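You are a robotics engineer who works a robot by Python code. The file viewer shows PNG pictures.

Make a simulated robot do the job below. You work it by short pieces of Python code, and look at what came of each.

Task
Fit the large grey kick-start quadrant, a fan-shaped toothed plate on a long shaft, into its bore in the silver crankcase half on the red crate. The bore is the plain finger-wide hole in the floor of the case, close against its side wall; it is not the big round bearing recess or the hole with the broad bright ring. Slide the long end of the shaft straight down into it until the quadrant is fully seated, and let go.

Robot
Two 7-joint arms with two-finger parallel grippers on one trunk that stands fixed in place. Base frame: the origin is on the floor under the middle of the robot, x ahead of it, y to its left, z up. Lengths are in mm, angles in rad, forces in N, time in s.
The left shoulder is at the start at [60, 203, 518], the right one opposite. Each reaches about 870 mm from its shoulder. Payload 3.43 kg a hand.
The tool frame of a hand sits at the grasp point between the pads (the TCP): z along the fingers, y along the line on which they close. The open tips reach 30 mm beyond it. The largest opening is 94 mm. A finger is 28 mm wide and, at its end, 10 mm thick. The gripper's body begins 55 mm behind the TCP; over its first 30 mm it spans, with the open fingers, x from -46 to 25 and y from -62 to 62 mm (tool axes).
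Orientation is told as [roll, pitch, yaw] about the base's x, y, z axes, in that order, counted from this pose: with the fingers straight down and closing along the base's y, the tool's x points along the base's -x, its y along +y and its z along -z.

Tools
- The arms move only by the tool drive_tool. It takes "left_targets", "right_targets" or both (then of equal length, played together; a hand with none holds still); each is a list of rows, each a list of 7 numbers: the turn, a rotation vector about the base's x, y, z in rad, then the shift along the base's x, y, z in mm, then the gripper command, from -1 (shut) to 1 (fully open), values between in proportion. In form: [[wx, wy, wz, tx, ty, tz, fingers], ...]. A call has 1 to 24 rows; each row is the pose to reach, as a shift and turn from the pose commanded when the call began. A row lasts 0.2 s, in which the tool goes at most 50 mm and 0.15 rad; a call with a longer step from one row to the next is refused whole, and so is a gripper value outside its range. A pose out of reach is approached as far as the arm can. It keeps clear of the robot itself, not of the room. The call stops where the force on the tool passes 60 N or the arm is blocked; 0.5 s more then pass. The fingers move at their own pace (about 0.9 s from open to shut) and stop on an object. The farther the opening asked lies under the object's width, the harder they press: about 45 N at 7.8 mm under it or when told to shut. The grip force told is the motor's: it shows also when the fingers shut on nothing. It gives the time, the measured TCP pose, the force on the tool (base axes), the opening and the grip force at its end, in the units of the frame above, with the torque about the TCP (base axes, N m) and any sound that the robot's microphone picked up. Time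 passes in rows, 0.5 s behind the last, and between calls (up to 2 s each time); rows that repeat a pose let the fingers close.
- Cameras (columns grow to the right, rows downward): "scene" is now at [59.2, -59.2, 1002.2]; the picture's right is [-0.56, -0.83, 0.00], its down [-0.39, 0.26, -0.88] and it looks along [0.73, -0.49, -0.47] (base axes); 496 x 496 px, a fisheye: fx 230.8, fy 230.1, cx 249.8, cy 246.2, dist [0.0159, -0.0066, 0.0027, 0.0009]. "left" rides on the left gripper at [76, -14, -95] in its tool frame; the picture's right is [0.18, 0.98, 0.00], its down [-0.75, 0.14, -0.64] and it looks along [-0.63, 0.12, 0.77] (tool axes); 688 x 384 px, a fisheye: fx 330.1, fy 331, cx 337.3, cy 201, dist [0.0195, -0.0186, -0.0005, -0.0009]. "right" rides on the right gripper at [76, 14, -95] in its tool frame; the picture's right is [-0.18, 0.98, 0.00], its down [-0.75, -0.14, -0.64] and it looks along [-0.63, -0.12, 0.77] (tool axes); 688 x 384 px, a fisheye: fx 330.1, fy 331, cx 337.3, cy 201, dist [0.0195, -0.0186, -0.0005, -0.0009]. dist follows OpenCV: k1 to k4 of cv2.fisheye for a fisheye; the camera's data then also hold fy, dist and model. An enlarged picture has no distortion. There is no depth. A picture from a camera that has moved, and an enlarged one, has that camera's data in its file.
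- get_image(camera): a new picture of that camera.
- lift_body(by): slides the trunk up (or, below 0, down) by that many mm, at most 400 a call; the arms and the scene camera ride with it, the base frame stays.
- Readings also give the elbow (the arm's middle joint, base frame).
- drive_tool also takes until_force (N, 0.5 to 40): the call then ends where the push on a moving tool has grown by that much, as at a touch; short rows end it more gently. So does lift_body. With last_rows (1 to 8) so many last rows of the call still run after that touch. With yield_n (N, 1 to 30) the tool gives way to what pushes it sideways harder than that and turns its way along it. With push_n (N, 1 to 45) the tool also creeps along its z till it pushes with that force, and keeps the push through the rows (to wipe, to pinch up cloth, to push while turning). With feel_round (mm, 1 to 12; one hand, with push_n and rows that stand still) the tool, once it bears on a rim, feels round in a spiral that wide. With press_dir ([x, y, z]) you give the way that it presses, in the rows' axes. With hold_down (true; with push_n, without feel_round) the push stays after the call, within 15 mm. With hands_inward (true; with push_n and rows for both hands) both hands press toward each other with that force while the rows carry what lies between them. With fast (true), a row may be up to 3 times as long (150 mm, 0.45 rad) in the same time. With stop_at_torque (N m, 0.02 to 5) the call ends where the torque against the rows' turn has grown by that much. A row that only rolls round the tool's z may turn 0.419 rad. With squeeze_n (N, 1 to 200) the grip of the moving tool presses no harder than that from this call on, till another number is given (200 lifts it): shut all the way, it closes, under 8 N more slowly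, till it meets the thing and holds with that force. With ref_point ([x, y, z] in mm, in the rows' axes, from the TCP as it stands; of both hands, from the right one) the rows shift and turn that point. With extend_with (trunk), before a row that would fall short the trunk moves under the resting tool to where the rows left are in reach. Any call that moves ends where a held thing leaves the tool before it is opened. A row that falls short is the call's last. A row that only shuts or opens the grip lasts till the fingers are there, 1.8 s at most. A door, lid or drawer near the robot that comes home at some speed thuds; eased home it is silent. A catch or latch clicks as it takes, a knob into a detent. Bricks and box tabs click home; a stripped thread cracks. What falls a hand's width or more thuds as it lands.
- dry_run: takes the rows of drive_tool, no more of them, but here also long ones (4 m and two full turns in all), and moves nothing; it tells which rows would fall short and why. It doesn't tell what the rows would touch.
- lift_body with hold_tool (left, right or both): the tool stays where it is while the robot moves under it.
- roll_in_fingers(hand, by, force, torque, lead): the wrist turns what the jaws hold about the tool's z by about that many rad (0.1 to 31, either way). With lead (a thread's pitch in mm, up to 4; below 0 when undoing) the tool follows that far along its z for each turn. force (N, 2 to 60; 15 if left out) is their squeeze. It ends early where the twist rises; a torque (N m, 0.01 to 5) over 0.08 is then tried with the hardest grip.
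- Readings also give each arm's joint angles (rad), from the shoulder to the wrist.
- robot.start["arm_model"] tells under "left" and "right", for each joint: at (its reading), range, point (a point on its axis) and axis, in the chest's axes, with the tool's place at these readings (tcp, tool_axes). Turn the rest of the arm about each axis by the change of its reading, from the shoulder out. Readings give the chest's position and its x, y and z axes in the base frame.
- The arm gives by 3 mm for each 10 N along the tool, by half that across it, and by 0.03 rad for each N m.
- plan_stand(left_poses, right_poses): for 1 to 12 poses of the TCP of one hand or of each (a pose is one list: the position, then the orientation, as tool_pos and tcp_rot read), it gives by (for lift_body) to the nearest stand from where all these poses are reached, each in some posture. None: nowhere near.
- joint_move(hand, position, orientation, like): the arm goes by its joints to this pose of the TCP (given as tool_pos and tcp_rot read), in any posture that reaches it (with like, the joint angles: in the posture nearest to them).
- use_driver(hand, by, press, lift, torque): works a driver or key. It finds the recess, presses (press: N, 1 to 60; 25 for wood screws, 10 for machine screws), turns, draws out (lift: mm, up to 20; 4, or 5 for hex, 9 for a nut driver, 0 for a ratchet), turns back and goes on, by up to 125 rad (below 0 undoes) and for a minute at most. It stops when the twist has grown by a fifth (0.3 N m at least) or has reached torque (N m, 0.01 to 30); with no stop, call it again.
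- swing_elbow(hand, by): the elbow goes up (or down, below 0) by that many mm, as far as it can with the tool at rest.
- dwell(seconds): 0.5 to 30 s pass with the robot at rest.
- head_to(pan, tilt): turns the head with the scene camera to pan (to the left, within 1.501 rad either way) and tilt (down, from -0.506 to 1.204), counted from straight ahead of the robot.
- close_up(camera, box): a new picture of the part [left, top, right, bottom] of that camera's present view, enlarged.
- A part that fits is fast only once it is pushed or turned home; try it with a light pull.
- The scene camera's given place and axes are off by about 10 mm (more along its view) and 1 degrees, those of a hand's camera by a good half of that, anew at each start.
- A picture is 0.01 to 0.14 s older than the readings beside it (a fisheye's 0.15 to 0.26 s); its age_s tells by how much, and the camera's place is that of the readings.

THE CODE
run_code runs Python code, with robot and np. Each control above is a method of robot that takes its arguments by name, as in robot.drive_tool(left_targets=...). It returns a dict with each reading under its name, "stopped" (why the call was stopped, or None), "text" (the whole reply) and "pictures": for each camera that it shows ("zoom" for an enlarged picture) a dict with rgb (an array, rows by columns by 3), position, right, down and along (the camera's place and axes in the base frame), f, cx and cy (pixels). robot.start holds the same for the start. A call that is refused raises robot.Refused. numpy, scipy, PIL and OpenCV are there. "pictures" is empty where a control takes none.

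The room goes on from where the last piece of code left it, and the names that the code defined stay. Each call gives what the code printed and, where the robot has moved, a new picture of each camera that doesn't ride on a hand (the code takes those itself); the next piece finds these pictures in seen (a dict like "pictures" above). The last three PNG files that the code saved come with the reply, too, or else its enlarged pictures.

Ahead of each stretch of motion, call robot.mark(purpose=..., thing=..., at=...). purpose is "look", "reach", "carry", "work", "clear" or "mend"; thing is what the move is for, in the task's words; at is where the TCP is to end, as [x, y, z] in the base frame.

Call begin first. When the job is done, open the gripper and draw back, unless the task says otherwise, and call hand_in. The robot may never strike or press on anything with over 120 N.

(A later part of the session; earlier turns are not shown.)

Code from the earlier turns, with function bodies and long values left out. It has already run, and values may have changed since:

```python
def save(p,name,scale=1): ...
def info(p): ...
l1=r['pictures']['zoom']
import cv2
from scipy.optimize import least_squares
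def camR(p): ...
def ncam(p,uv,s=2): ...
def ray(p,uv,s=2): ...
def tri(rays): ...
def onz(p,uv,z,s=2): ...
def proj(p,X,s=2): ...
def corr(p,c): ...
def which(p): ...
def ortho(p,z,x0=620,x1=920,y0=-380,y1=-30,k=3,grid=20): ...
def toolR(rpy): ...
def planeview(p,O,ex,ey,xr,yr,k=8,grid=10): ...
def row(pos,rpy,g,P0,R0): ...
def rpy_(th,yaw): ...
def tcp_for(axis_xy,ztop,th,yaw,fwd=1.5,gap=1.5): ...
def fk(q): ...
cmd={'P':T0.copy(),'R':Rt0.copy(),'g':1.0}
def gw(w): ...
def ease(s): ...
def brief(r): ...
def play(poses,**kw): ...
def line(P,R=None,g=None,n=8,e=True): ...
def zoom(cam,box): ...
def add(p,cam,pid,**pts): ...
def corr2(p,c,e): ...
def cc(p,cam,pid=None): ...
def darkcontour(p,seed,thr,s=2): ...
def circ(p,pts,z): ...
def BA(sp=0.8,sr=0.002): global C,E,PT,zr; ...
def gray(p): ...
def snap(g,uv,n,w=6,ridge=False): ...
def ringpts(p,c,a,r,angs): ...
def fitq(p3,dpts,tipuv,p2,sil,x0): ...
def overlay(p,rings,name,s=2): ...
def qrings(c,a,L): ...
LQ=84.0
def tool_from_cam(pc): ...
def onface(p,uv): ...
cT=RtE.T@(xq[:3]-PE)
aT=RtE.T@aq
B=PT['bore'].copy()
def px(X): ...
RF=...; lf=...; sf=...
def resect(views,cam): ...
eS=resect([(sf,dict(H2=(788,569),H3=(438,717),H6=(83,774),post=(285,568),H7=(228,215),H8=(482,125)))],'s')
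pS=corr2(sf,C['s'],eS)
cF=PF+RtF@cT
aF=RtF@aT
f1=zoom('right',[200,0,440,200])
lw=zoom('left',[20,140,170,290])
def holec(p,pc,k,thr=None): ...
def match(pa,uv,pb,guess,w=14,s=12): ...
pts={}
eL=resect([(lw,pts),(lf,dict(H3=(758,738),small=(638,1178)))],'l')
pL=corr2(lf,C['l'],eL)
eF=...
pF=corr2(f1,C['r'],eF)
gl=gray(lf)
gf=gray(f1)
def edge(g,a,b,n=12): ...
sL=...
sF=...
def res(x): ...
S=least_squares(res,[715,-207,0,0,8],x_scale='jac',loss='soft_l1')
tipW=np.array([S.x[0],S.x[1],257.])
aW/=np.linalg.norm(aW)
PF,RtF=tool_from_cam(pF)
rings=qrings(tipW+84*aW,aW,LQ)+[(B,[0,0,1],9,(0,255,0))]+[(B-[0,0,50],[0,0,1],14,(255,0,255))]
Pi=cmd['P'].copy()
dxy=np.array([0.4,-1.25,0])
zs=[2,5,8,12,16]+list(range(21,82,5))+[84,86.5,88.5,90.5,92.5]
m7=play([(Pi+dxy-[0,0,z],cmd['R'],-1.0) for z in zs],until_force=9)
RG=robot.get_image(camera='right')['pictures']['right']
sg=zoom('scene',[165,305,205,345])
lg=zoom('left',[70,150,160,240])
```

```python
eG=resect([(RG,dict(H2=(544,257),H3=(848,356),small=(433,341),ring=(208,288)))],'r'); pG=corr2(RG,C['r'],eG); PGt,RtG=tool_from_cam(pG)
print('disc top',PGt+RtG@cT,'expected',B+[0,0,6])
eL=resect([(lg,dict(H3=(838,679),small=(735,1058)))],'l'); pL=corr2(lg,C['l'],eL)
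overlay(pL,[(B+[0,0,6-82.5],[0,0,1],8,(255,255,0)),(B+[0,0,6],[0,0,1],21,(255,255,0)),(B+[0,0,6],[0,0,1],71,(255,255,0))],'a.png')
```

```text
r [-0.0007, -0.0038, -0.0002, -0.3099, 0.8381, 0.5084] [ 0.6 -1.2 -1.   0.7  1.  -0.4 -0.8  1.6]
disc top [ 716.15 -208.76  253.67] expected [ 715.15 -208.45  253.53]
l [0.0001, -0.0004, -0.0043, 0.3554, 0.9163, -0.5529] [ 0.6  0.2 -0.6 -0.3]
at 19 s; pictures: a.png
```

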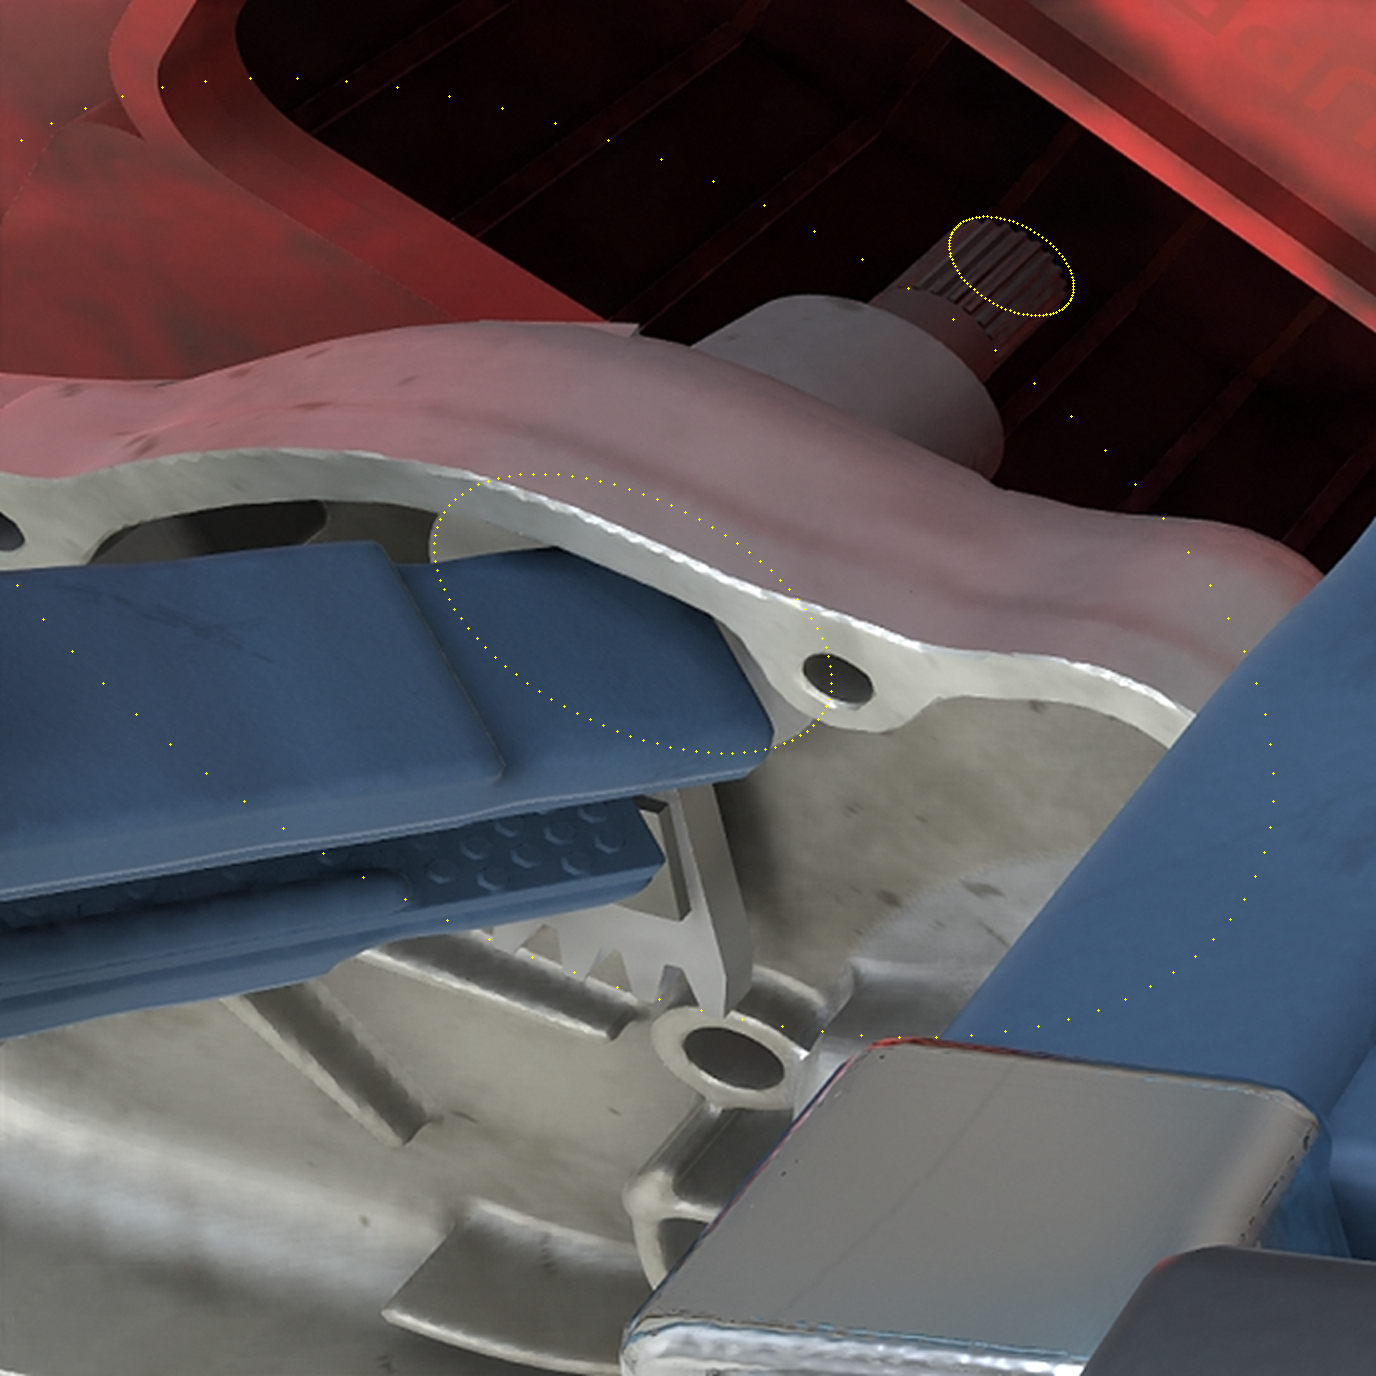

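```python
Pc=cmd['P'].copy(); Rc=cmd['R'].copy(); g0=gw(27.5)
path=[([0,0,0],g0)]*3+[([0,0,4],g0),([0,0,14],g0),([0,0,30],g0),([-3,-4,50],g0),([-14,-17,74],gw(45)),([-31,-37,96],gw(65)),([-47,-56,113],gw(85)),([-57,-68,122],1),([-60,-72,125],1)]
robot.mark(purpose='clear',thing='kick-start quadrant',at=(Pc+path[-1][0]).round(1).tolist())
m8=play([(Pc+np.array(d),Rc,g) for d,g in path])
RH=robot.get_image(camera='right')['pictures']['right']; save(RH,'a.png',2)
sh2=zoom('scene',[165,305,205,345]); save(sh2,'b.png',2)
lh=zoom('left',[70,150,160,240]); save(lh,'c.png',2)
print(m8['text'][-300:])
```

```text
stopped: None
{'t': 21.6, 'right_tool_pos': [648.6, -289.4, 412.1], 'right_tcp_rot': [-0.019, -0.622, 0.879], 'right_contact_force': [0.5, -0.4, 0.1], 'right_torque': [0.05, 0.05, 0.0], 'right_width': 93.8, 'right_grip_force': 0.0, 'right_joint angles': [0.611, 0.707, 0.527, 1.459, -0.169, 0.689, -1.091], 'right_elbow': [274.7, -405.9, 698.4], "right joints allow a turn about the tool's z of": [4.887, -2.443], 'chest position': [0.9, -0.7, 516.0]}
91]
right_elbow: [274.7, -405.9, 698.4]
right joints allow a turn about the tool's z of: [4.887, -2.443]
trunk travel left (down, up): [-73.0, 177.0]
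chest position: [0.9, -0.7, 516.0]
chest axes: [[1.0, 0.0001, -0.0029], [-0.0001, 1.0, 0.0011], [0.0029, -0.0011, 1.0]]
head pan, tilt: [-0.593, 0.49]
at 22 s; pictures: scene, a.png, b.png, c.png
```

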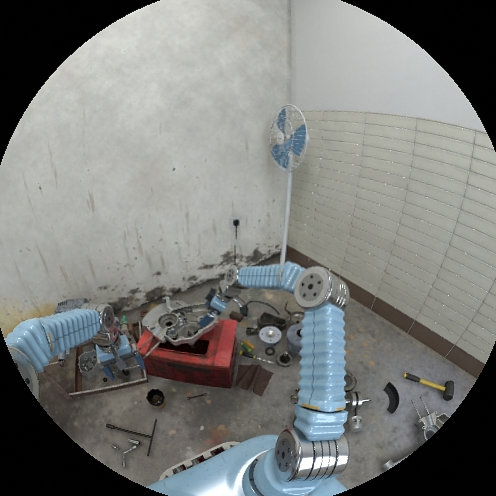

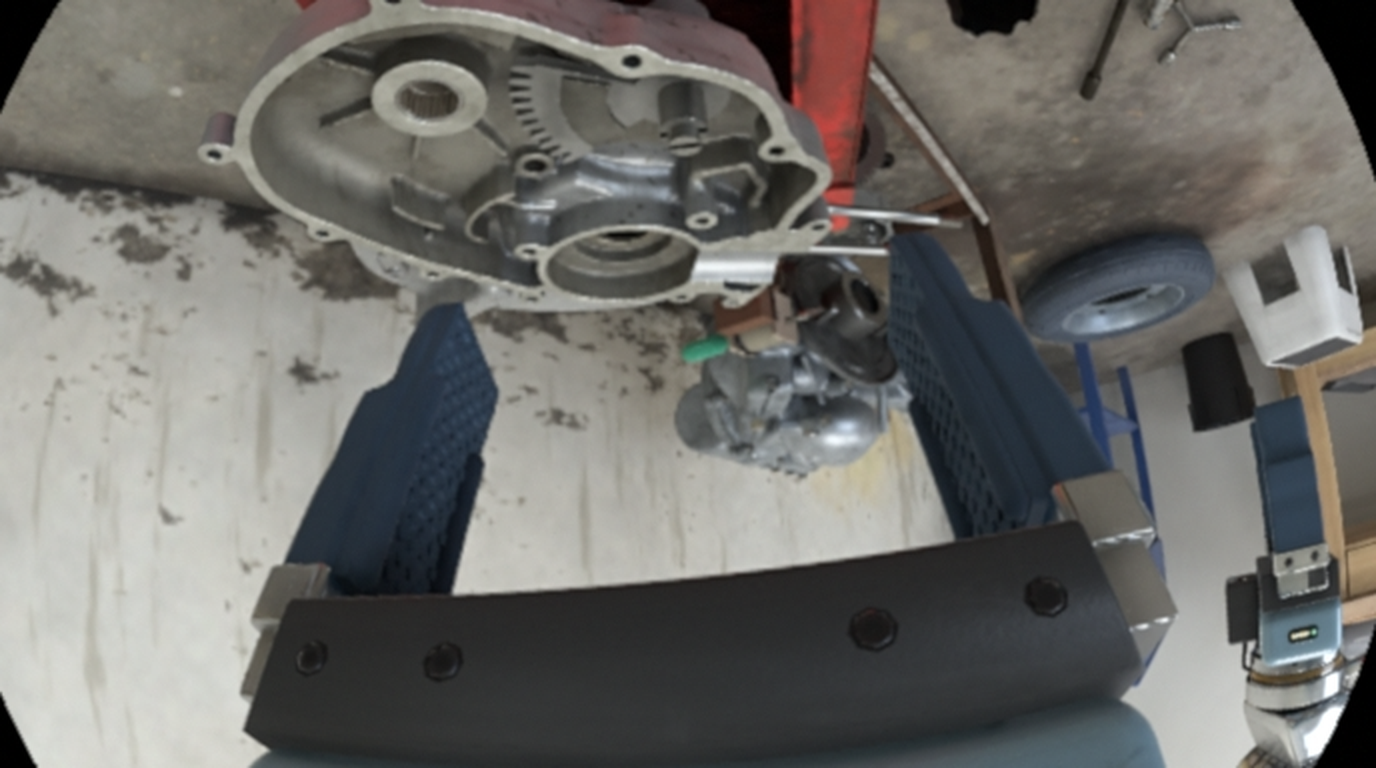

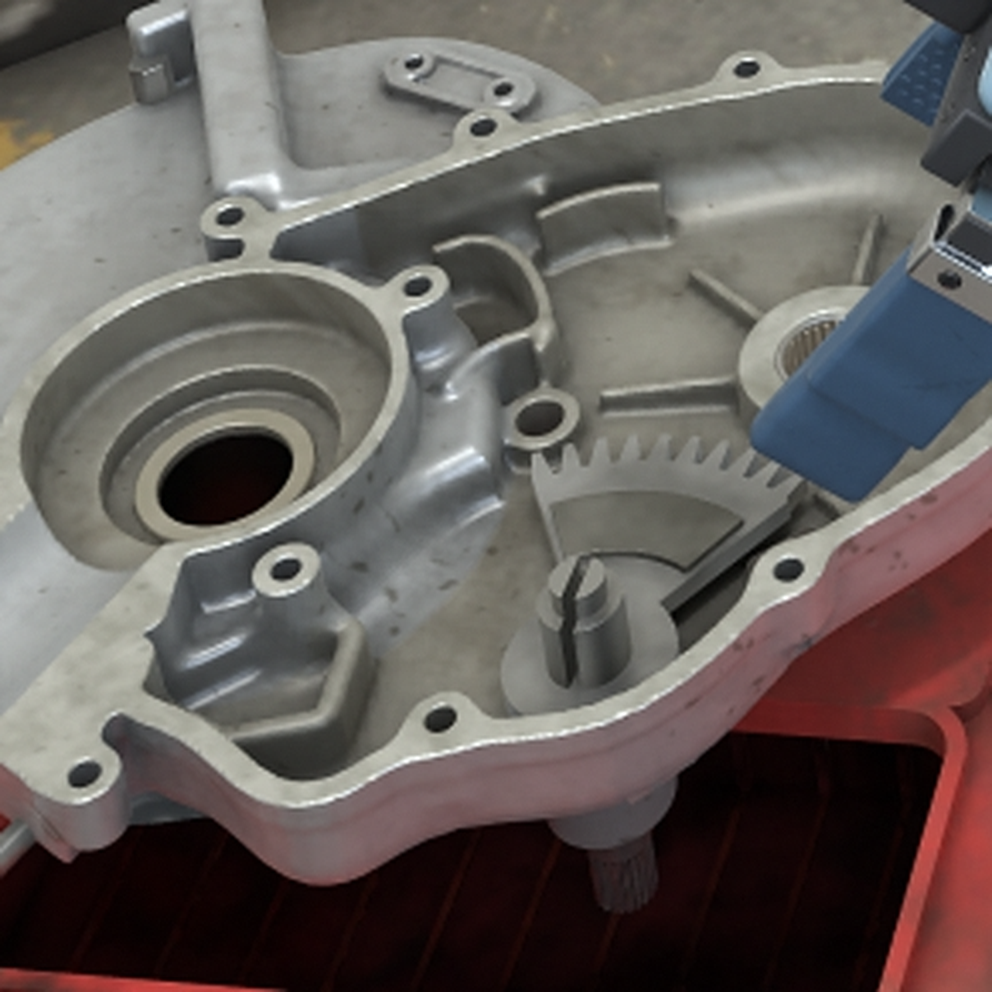

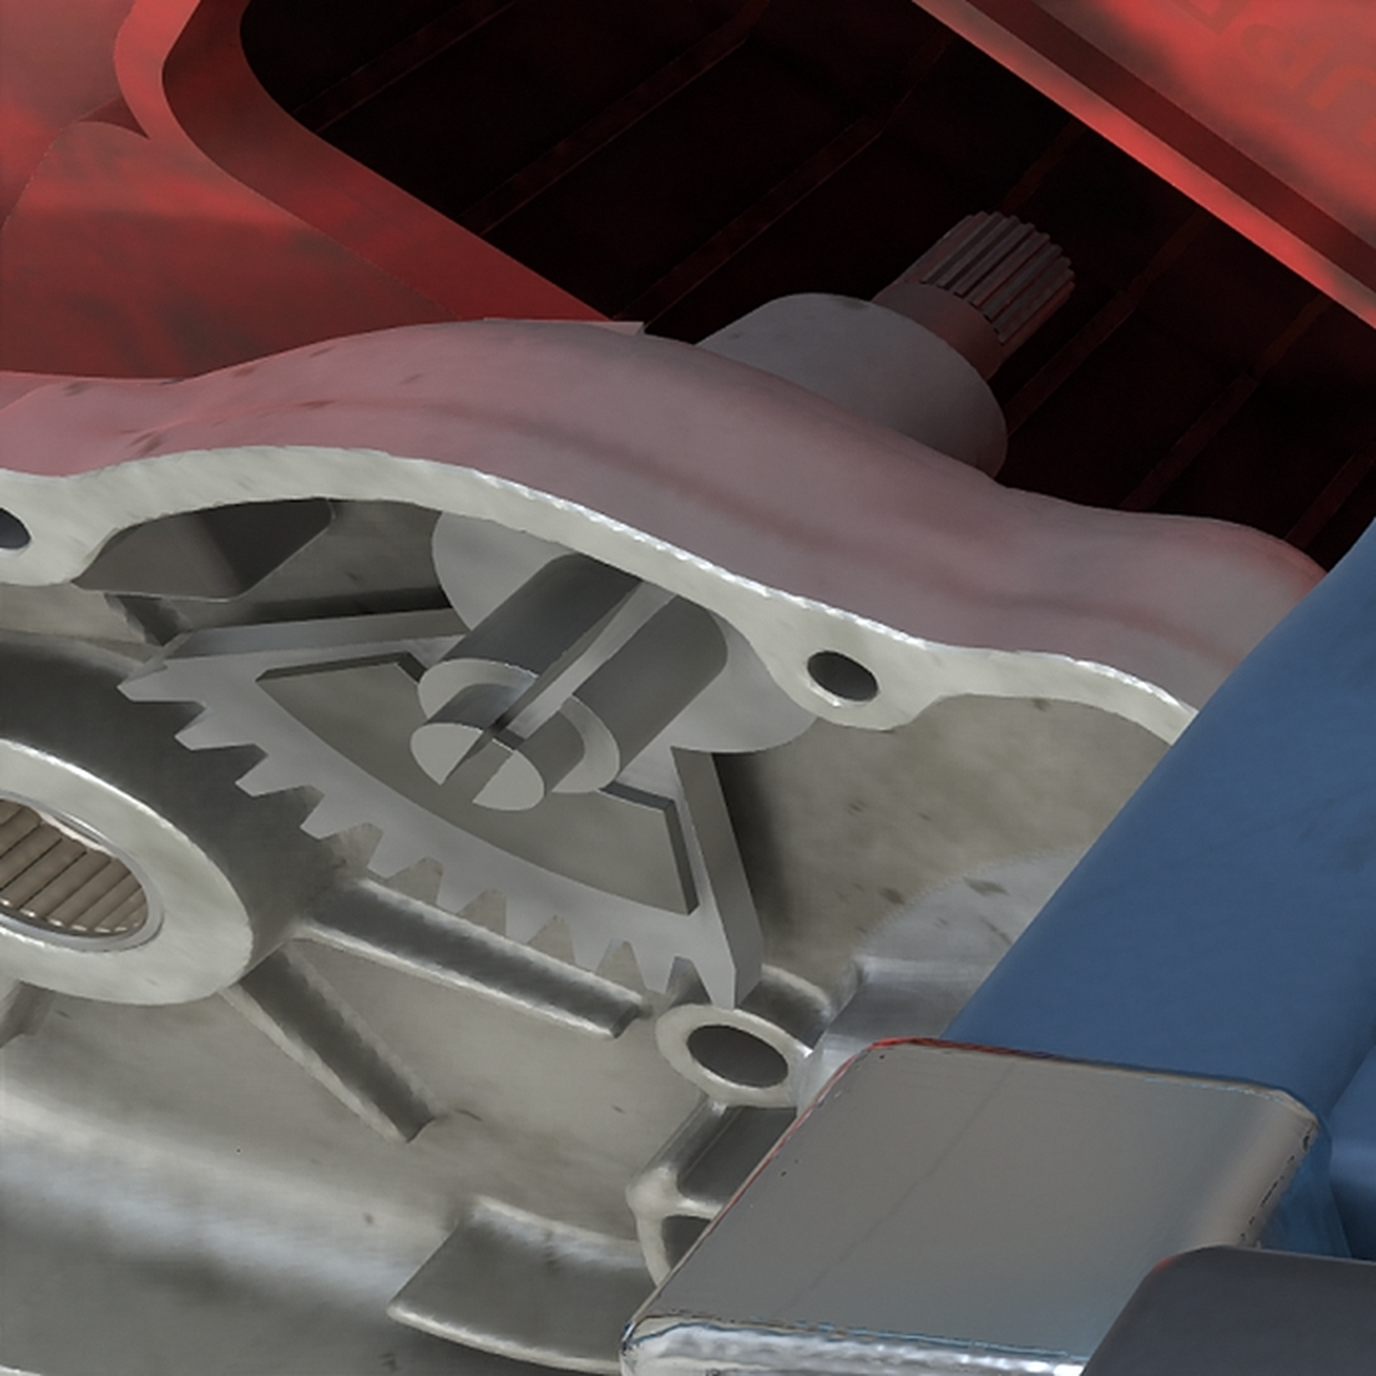

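```python
eL=resect([(lh,dict(H3=(843,676),small=(739,1055)))],'l'); eS=resect([(sh2,dict(H2=(788,570),H3=(440,718),H6=(85,774),post=(286,569),H7=(230,215),H8=(483,126)))],'s')
eH=resect([(RH,dict(H2=(632,61),H3=(776,149),H4=(215,153),H6=(821,227),small=(534,166),post=(702,219)))],'r')
print(tri([ray(corr2(lh,C['l'],eL),(477,766)),ray(corr2(sh2,C['s'],eS),(577,577)),ray(corr2(RH,C['r'],eH),(684,144))]),'expected',B+[0,0,6+27])
```

```text
l [-0.0002, -0.0008, -0.0039, 0.4747, 0.7692, -0.3244] [ 0.5  0.2 -0.6 -0.2]
s [-0.0004, 0.0004, -0.0004, 0.6957, 0.3659, 0.3469] [-0.2 -1.3 -0.6  0.5 -0.9 -0.2  0.9  0.2  0.4  0.7  0.5  0. ]
r [0.0013, -0.0028, -0.0016, 1.4507, 1.4495, 0.3608] [-0.1 -1.   0.4  0.7 -0.1  0.6 -3.5 -0.7  1.7 -0.5  1.3  1.5]
(array([ 716.57, -210.16,  280.25]), [0.1, 0.2, 0.1]) expected [ 715.15 -208.45  280.53]
at 22 s; pictures: none, as the robot has not moved
```

Request:
hand_in()

```text
Handed in.
```

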